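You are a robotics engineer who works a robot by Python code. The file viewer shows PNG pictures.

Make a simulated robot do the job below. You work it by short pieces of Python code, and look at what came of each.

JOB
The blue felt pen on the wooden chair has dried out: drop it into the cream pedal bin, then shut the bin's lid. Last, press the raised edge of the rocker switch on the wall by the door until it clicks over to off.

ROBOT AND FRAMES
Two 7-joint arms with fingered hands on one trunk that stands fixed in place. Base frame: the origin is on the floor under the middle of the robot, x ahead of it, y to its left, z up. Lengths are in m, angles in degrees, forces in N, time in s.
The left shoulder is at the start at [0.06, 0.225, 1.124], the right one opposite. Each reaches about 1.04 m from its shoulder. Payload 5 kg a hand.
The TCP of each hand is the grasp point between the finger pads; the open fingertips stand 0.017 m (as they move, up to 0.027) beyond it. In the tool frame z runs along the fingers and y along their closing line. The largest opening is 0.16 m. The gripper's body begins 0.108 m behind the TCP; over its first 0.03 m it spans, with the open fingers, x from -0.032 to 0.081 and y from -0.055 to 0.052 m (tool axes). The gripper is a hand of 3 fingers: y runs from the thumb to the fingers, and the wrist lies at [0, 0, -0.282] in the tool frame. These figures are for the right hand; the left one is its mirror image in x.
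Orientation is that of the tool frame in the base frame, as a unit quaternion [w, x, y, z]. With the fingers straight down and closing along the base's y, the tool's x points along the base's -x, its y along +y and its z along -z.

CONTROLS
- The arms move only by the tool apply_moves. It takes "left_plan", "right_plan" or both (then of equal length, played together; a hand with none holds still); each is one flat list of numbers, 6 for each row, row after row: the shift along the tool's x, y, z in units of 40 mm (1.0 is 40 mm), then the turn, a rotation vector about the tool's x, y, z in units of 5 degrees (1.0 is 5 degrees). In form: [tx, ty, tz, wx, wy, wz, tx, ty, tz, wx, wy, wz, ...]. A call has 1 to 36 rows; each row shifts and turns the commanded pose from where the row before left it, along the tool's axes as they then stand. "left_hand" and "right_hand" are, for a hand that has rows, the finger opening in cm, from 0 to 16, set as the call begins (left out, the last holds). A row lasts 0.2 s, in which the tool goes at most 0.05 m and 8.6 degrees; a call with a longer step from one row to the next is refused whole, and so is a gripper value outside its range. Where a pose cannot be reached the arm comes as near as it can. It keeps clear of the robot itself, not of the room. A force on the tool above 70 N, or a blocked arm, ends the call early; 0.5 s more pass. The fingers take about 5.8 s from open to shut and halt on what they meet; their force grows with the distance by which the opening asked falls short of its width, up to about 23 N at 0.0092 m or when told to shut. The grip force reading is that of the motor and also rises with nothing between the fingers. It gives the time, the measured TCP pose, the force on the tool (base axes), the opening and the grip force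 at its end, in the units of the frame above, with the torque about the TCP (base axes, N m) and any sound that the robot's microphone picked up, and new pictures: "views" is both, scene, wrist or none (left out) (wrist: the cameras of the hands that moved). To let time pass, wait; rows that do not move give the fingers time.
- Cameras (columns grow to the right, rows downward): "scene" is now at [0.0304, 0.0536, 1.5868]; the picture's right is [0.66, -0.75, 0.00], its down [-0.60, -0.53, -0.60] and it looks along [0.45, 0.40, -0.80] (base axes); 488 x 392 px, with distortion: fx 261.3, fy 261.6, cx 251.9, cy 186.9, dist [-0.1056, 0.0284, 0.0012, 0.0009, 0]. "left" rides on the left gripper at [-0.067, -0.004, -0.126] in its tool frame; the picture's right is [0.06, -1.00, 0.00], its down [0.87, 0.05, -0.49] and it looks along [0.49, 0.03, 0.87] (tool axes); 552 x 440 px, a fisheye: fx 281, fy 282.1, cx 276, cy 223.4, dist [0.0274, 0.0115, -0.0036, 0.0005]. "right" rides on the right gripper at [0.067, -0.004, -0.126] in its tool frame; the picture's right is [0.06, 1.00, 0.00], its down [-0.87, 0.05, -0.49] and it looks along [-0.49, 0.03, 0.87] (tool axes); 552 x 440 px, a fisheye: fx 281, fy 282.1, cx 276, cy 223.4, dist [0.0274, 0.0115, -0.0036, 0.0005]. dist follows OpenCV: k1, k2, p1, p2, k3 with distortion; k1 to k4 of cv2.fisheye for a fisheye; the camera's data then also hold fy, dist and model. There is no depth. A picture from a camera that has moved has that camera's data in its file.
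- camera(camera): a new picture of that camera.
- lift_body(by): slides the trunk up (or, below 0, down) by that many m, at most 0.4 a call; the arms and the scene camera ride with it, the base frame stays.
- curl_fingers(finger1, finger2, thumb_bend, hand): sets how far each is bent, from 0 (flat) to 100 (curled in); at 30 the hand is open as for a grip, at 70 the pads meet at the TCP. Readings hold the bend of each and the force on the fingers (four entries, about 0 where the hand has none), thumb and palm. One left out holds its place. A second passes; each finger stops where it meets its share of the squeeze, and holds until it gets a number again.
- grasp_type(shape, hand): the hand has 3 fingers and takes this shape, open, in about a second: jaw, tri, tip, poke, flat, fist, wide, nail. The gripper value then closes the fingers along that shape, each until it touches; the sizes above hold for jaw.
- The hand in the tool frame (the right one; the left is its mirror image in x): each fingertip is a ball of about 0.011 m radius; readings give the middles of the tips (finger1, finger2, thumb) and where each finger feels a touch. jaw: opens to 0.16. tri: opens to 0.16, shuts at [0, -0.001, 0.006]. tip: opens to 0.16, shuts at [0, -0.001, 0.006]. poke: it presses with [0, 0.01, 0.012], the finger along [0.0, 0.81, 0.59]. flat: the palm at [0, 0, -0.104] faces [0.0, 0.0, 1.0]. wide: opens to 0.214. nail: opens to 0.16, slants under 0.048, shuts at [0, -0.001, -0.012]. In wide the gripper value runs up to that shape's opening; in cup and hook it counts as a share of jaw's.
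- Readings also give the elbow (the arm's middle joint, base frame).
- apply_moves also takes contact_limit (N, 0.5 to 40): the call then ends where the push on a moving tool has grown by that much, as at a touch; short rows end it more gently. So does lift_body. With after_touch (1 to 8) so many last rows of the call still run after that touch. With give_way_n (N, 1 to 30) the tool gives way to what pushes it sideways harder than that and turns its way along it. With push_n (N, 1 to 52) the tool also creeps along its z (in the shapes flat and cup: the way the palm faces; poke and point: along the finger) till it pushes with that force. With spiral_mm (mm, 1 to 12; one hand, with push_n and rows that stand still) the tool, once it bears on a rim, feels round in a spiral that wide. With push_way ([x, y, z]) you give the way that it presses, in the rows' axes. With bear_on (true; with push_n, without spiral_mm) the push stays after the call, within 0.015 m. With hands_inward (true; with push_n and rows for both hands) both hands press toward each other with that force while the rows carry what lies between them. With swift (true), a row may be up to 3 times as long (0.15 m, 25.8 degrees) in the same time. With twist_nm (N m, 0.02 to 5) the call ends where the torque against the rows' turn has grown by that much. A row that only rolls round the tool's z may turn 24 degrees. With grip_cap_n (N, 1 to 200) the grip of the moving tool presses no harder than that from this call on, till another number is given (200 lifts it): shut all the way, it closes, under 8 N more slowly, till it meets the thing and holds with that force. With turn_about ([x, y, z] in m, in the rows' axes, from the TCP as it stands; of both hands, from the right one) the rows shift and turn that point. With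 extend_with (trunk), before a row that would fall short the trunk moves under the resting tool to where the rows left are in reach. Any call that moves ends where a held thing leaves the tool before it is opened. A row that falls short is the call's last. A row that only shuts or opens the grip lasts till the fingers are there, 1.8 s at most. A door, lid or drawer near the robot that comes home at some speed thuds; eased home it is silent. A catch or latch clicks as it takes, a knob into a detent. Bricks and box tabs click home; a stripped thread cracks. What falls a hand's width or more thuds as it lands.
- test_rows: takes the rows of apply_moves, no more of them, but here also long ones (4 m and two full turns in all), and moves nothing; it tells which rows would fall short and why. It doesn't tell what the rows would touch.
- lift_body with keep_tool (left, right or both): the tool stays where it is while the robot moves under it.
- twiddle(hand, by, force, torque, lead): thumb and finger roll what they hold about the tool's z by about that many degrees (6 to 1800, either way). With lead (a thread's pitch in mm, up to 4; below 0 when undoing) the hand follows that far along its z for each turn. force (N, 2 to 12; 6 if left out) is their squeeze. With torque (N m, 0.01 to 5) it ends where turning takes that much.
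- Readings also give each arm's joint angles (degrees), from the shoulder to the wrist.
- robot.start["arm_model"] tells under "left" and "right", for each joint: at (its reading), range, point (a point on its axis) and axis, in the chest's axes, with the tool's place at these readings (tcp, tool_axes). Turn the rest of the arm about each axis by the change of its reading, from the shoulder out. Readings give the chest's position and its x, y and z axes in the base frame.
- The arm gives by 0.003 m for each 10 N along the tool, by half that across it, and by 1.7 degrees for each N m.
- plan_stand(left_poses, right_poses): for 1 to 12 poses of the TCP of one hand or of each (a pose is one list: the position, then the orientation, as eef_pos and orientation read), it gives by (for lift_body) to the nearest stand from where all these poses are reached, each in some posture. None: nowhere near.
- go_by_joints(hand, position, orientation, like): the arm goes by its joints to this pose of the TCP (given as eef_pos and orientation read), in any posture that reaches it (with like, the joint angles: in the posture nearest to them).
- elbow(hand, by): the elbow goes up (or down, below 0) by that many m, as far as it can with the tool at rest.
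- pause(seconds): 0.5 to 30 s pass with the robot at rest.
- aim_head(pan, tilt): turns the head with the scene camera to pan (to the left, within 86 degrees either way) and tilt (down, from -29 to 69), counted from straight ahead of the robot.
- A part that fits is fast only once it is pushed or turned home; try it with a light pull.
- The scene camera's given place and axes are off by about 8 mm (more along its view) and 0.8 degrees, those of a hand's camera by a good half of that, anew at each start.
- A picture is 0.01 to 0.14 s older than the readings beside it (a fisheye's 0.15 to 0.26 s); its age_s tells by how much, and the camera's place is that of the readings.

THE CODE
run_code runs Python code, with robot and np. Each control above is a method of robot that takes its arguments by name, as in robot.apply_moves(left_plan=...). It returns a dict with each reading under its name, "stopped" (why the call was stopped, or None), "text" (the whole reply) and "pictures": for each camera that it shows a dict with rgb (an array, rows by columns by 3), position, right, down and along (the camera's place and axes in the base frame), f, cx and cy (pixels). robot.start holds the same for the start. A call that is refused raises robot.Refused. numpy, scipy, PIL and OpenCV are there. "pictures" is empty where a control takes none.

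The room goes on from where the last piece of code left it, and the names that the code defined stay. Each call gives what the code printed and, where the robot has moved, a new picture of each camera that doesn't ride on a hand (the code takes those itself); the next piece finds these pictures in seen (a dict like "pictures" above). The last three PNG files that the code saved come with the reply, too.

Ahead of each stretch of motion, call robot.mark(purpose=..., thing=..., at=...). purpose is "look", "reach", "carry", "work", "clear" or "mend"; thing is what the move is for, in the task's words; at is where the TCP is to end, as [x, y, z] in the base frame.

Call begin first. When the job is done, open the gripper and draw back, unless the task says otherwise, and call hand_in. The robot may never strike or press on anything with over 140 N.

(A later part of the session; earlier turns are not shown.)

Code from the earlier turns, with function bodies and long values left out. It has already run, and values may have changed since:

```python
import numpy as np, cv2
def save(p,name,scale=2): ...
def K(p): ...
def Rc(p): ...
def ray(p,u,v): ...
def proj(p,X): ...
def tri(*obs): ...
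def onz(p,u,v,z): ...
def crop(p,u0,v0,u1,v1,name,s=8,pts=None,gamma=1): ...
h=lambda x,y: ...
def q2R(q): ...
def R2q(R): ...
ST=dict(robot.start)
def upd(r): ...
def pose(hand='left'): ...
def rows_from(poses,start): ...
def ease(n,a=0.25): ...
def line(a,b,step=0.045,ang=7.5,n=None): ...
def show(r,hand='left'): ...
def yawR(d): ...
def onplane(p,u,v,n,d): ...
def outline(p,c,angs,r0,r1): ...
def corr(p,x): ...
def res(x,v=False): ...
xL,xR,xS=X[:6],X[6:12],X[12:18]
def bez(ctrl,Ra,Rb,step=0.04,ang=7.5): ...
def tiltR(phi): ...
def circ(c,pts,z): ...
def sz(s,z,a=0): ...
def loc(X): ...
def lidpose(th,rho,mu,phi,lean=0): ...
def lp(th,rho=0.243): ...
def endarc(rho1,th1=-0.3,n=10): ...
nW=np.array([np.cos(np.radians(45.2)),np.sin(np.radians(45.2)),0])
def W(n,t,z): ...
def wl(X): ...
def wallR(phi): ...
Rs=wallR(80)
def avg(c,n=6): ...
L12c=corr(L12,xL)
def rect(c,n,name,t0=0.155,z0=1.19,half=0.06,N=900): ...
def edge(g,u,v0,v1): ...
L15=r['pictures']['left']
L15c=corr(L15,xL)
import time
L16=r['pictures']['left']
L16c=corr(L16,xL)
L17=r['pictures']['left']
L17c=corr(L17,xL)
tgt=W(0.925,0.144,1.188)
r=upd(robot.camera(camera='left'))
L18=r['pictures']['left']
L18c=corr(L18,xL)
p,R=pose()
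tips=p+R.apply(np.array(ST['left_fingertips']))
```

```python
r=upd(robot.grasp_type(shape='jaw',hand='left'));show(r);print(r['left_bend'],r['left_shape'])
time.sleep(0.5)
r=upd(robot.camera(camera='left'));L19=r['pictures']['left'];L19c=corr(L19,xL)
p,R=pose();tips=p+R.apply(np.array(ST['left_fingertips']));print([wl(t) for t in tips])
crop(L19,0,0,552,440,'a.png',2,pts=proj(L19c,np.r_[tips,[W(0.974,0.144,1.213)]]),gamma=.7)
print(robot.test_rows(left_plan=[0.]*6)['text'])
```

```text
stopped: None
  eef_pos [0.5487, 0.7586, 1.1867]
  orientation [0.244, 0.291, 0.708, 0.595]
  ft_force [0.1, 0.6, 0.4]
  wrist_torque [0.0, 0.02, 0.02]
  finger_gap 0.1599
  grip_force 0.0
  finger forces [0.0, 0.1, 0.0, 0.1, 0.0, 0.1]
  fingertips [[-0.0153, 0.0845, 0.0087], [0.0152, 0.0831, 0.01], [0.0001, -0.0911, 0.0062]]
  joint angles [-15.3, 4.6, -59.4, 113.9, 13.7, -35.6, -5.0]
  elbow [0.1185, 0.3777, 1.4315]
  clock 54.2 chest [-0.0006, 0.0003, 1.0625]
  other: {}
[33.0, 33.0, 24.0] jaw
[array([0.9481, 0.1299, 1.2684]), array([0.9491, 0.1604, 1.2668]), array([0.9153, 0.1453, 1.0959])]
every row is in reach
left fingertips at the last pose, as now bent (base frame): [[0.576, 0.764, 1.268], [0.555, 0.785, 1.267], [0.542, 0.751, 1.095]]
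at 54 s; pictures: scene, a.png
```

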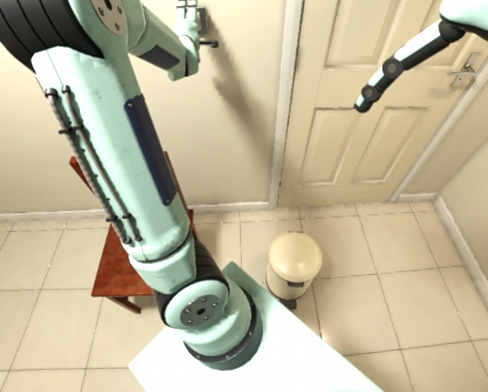

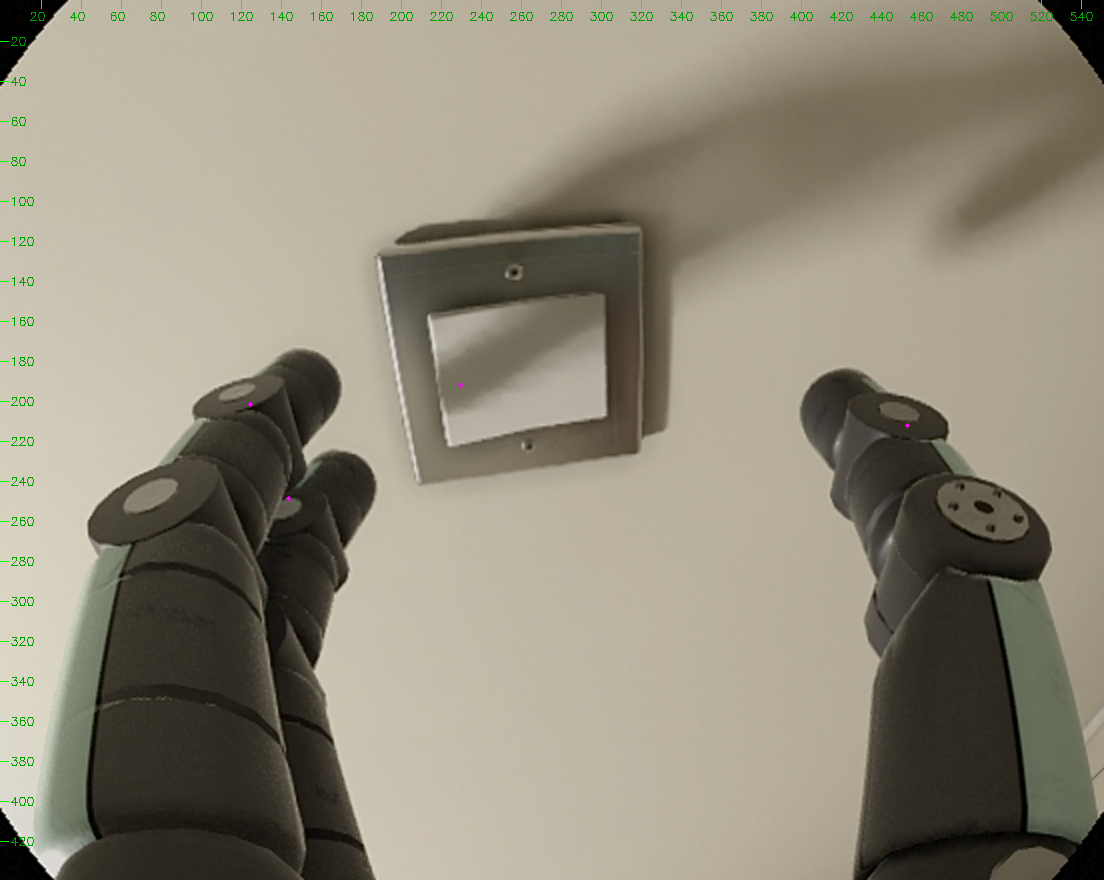

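```python
for nm,a,b,c in [('rock TR',(212,139),(261.5,157.3),h(431,318)),('rock BR',(287,128.3),(347.5,146.7),h(604,295)),('rock BL',(289.5,183),(345,210),h(607,416)),('screw',(247.8,118.8),(302.7,134),h(514,272))]:
    X,e=tri((L12c,*a),(L15c,*b),(L19c,*c));print(nm,wl(X),e)
print([wl(onplane(L19c,*h(*q),nW,0.971)) for q in [(431,318),(450,446)]])
FT=np.array([0,0.089,0.0072])
tgt=W(0.952,0.1435,1.212)-Rs.apply(FT)
robot.mark(purpose='reach',thing='rocker switch',at=[float(x) for x in tgt])
r=upd(robot.apply_moves(left_plan=rows_from(line(pose(),(tgt,Rs),n=6),pose())));show(r)
r=upd(robot.camera(camera='left'));L20=r['pictures']['left'];L20c=corr(L20,xL)
p,R=pose();tips=p+R.apply(np.array(ST['left_fingertips']));print([wl(t) for t in tips])
crop(L20,0,60,300,340,'a.png',4,pts=proj(L20c,np.r_[tips,[t+nW*(0.972-t@nW) for t in tips[:2]]]),gamma=.7)
```

```text
rock TR [0.9751 0.1236 1.2199] [0.0022 0.0007 0.0018]
rock BR [0.9809 0.1234 1.1666] [0.0017 0.     0.0017]
rock BL [0.9803 0.1655 1.1667] [0.0019 0.0002 0.0018]
screw [0.9835 0.1143 1.1938] [0.0018 0.0003 0.0018]
[array([0.971 , 0.121 , 1.2185]), array([0.971 , 0.1629, 1.2187])]
stopped: None
  eef_pos [0.5536, 0.7588, 1.1251]
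  orientation [0.249, 0.292, 0.707, 0.594]
  ft_force [-0.2, 0.1, 0.1]
  wrist_torque [0.0, 0.01, -0.02]
  finger_gap 0.1596
  grip_force 0.1
  finger forces [0.0, 0.1, 0.0, 0.0, 0.1, 0.0]
  fingertips [[-0.0151, 0.0903, 0.0059], [0.0157, 0.0899, 0.007], [-0.0004, -0.0922, 0.0042]]
  joint angles [-6.8, 13.9, -57.3, 116.8, 7.2, -46.1, 13.9]
  elbow [0.1797, 0.3748, 1.4171]
  clock 55.8 chest [-0.0003, 0.0002, 1.0626]
  other: {"left joints allow a turn about the tool's z of": [330.0, -170.0]}
[array([0.9496, 0.1271, 1.2132]), array([0.9508, 0.1579, 1.2124]), array([0.9169, 0.1411, 1.0335])]
at 56 s; pictures: scene, a.png
```

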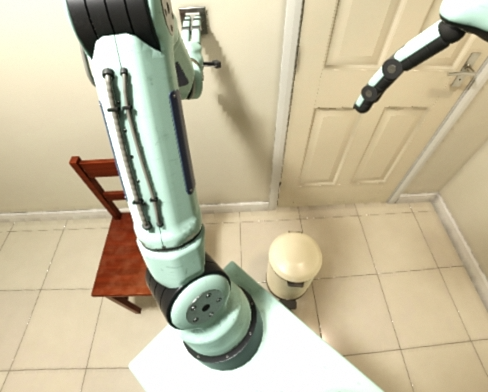

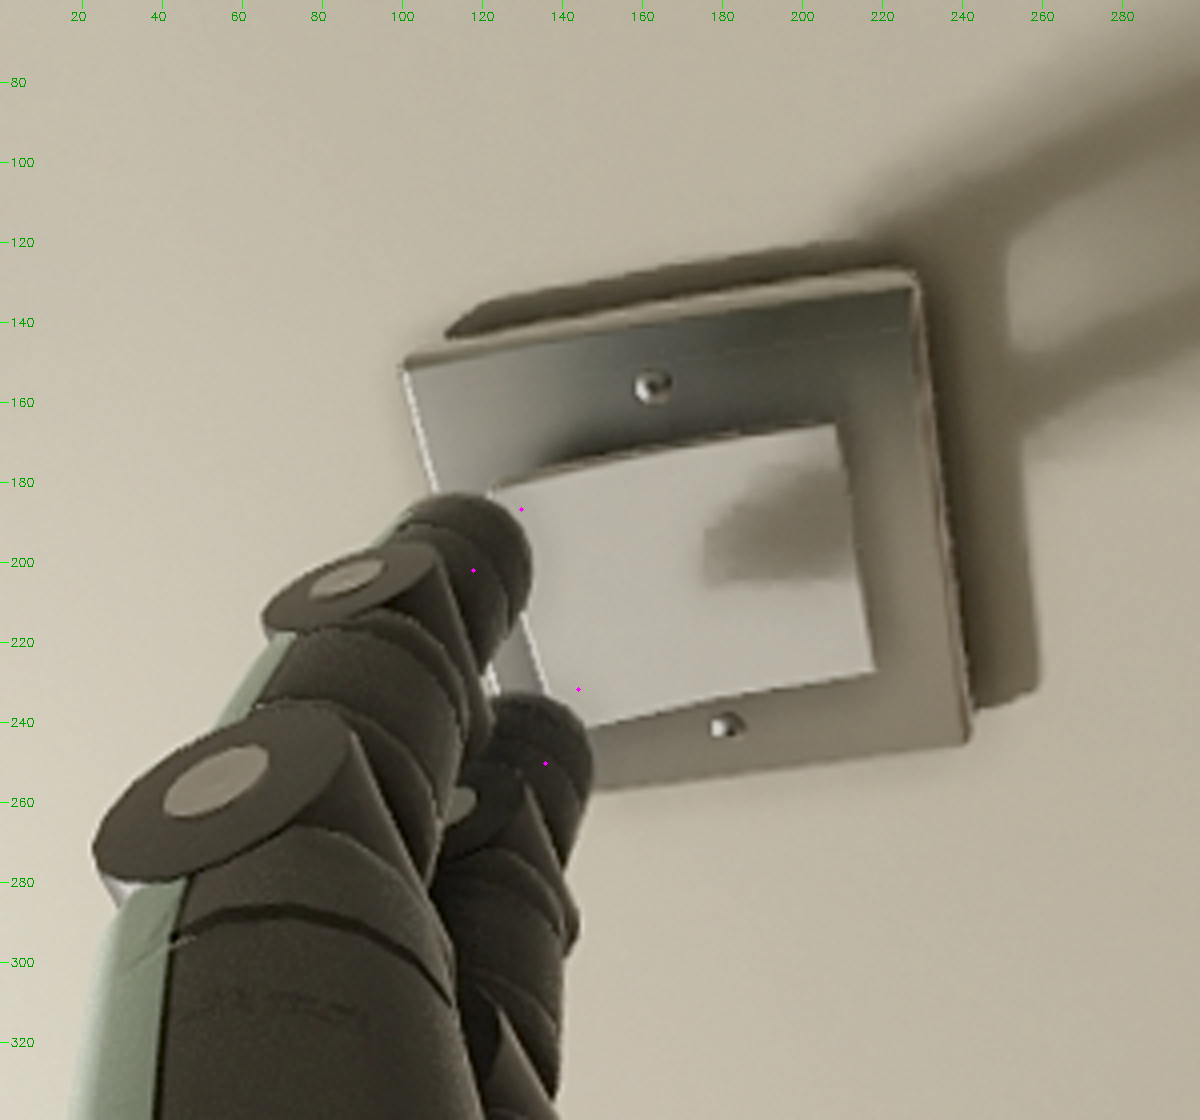

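```python
p,R=pose()
pa=[(p+nW*d+[0,0,-0.003*min(1,d/0.008)],R) for d in [0.004,0.008]+list(np.arange(0.010,0.0301,0.002))]
robot.mark(purpose='work',thing='rocker switch',at=[float(x) for x in p+nW*0.022+[0,0,-0.003]])
r=upd(robot.apply_moves(left_plan=rows_from(pa,(p,R)),contact_limit=9));show(r)
r=upd(robot.camera(camera='left'));L21=r['pictures']['left'];L21c=corr(L21,xL)
p,R=pose();tips=p+R.apply(np.array(ST['left_fingertips']));print([wl(t) for t in tips])
crop(L21,0,60,300,340,'a.png',4,gamma=.7)
```

```text
stopped: stopped in row 13 (left hand): the force on the tool changed by as much as was asked; the commanded pose now lies on the row's line, as far along as the tool got
  eef_pos [0.5712, 0.7783, 1.1225]
  orientation [0.25, 0.291, 0.703, 0.599]
  ft_force [-1.8, -2.8, 0.3]
  wrist_torque [0.17, -0.2, 0.01]
  finger_gap 0.1594
  grip_force 0.0
  finger forces [2.0, 1.4, 0.0, 0.0, 0.0, 0.0]
  fingertips [[-0.015, 0.0916, 0.0058], [0.0149, 0.0905, 0.0044], [-0.0004, -0.0922, 0.0042]]
  joint angles [-2.3, 18.3, -55.0, 112.3, 5.3, -46.4, 18.9]
  elbow [0.2093, 0.3807, 1.4058]
  clock 59.1 chest [-0.0004, 0.0, 1.0626]
  other: {'left_touch': [[-0.0149, 0.091, 0.0144], [0.015, 0.0913, 0.0151], None], "left joints allow a turn about the tool's z of": [330.0, -180.0], 'heard': 'click', 'stopped in row 13 (left hand)': "the force on the tool changed by as much as was asked; the commanded pose now lies on the row's line, as far along as the tool got"}
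[array([0.9748, 0.1283, 1.2121]), array([0.9734, 0.1582, 1.2111]), array([0.9444, 0.1425, 1.0308])]
at 59 s; pictures: scene, a.png
```

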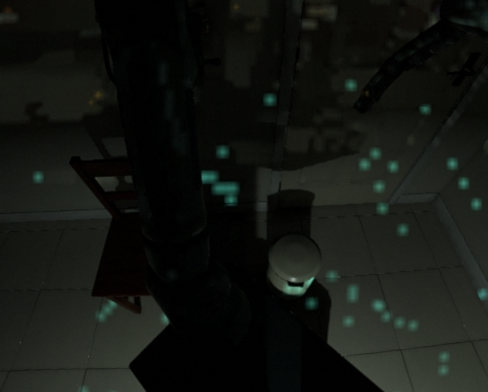

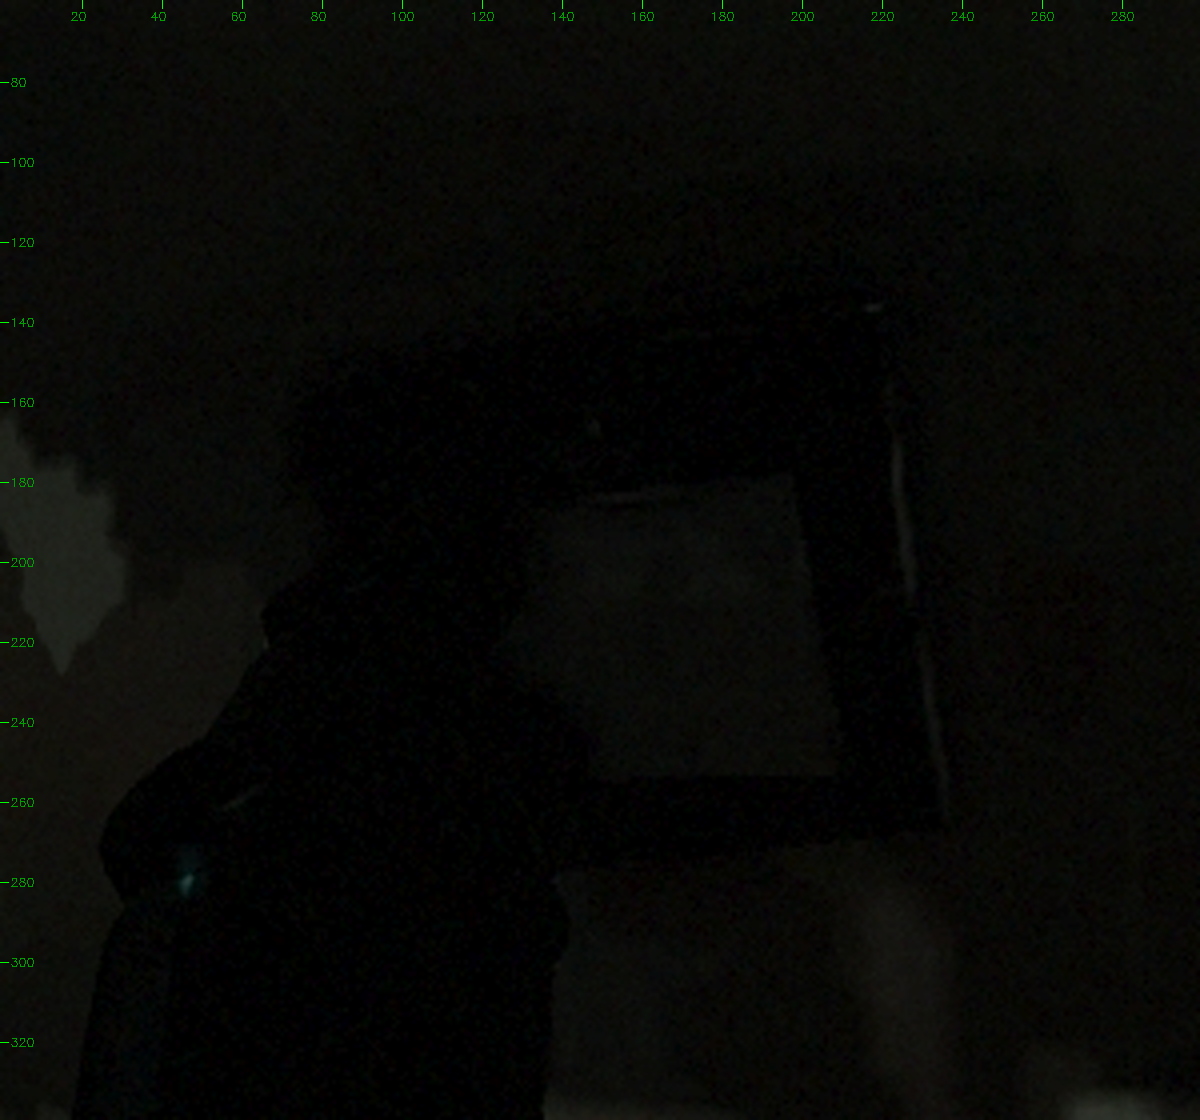

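```python
p,R=pose();tgt=p-nW*0.13
rows=rows_from(line((p,R),(tgt,R),step=0.03),(p,R))
tr=robot.test_rows(left_plan=rows)['text'];print(tr)
if tr.startswith('every row'):
    robot.mark(purpose='clear',thing='rocker switch',at=[float(x) for x in tgt])
    r=upd(robot.apply_moves(left_plan=rows));show(r)
L22=avg('left',4);crop(L22,60,60,360,300,'a.png',3,gamma=.45)
S22=avg('scene',4);crop(S22,0,0,488,392,'b.png',2,gamma=.55)
```

```text
every row is in reach
left fingertips at the last pose, as now bent (base frame): [[0.506, 0.691, 1.213], [0.485, 0.712, 1.212], [0.473, 0.677, 1.033]]
stopped: None
  eef_pos [0.4802, 0.6858, 1.1235]
  orientation [0.247, 0.293, 0.708, 0.593]
  ft_force [-0.2, 0.3, 0.6]
  wrist_torque [0.03, 0.03, 0.0]
  finger_gap 0.1593
  grip_force 0.0
  finger forces [0.1, 0.1, 0.0, 0.1, 0.1, 0.0]
  fingertips [[-0.015, 0.0916, 0.0058], [0.0149, 0.0905, 0.0044], [-0.0004, -0.0922, 0.0042]]
  joint angles [-15.9, -5.1, -56.5, 135.0, 21.1, -54.9, -8.5]
  elbow [0.055, 0.3962, 1.426]
  clock 60.6 chest [-0.0002, 0.0001, 1.0626]
  other: {"left joints allow a turn about the tool's z of": [160.0, -260.0]}
at 61 s; pictures: scene, a.png, b.png
```

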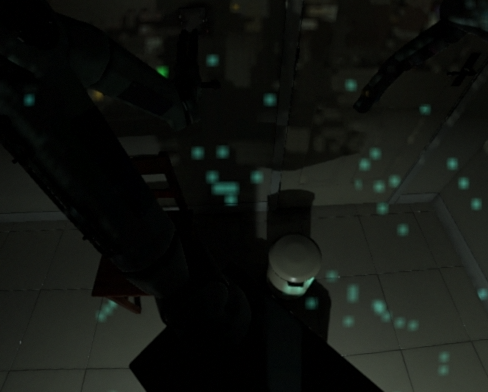

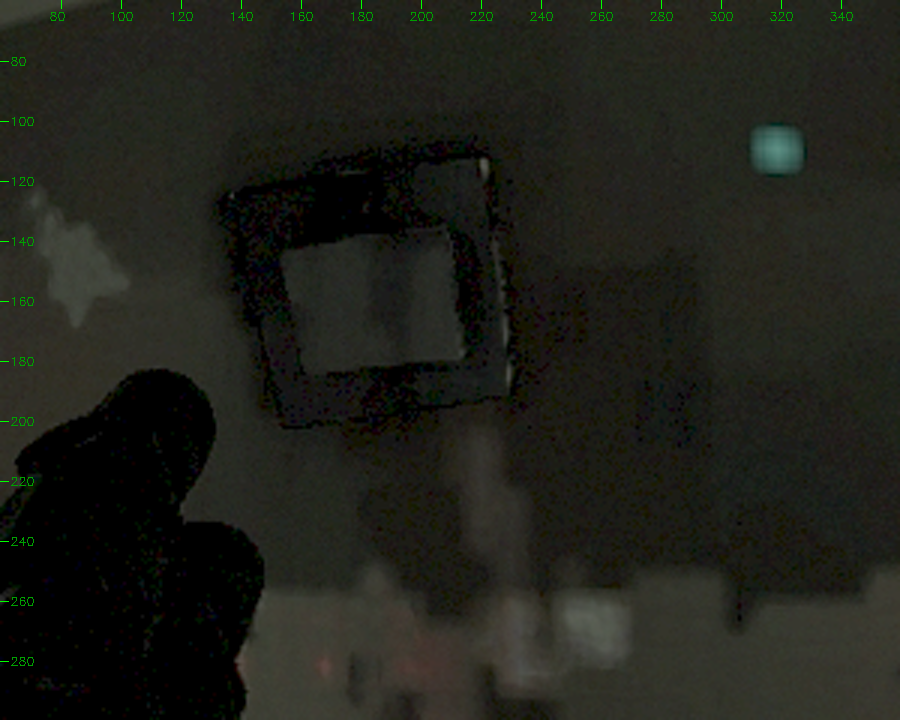

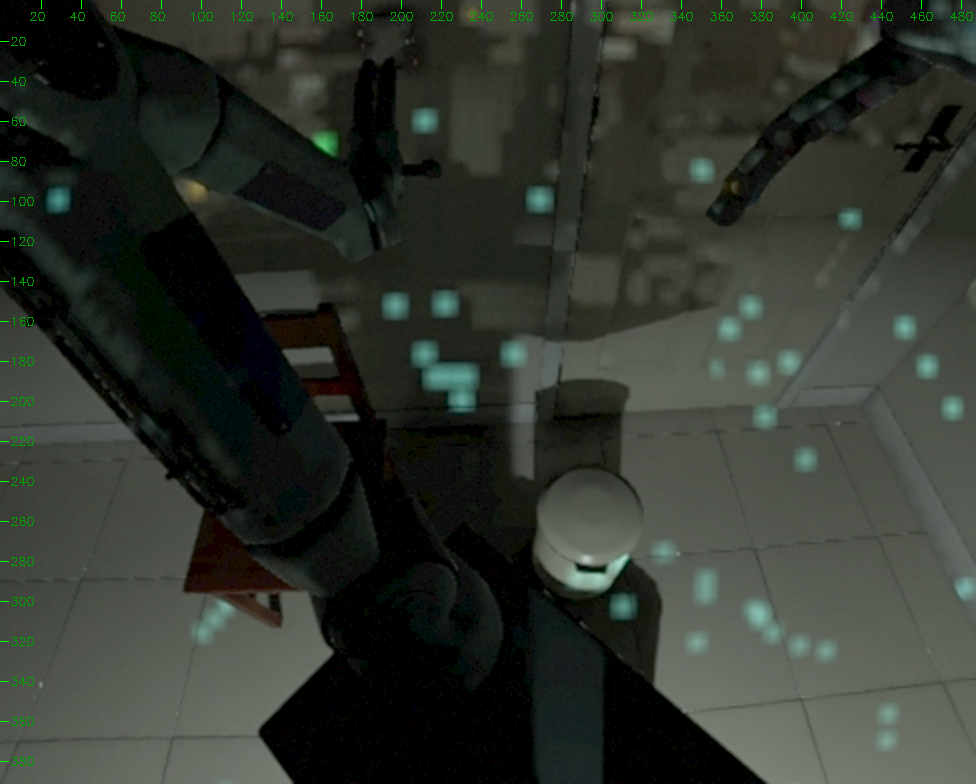

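Request:
hand_in()

```text
Handed in.
```

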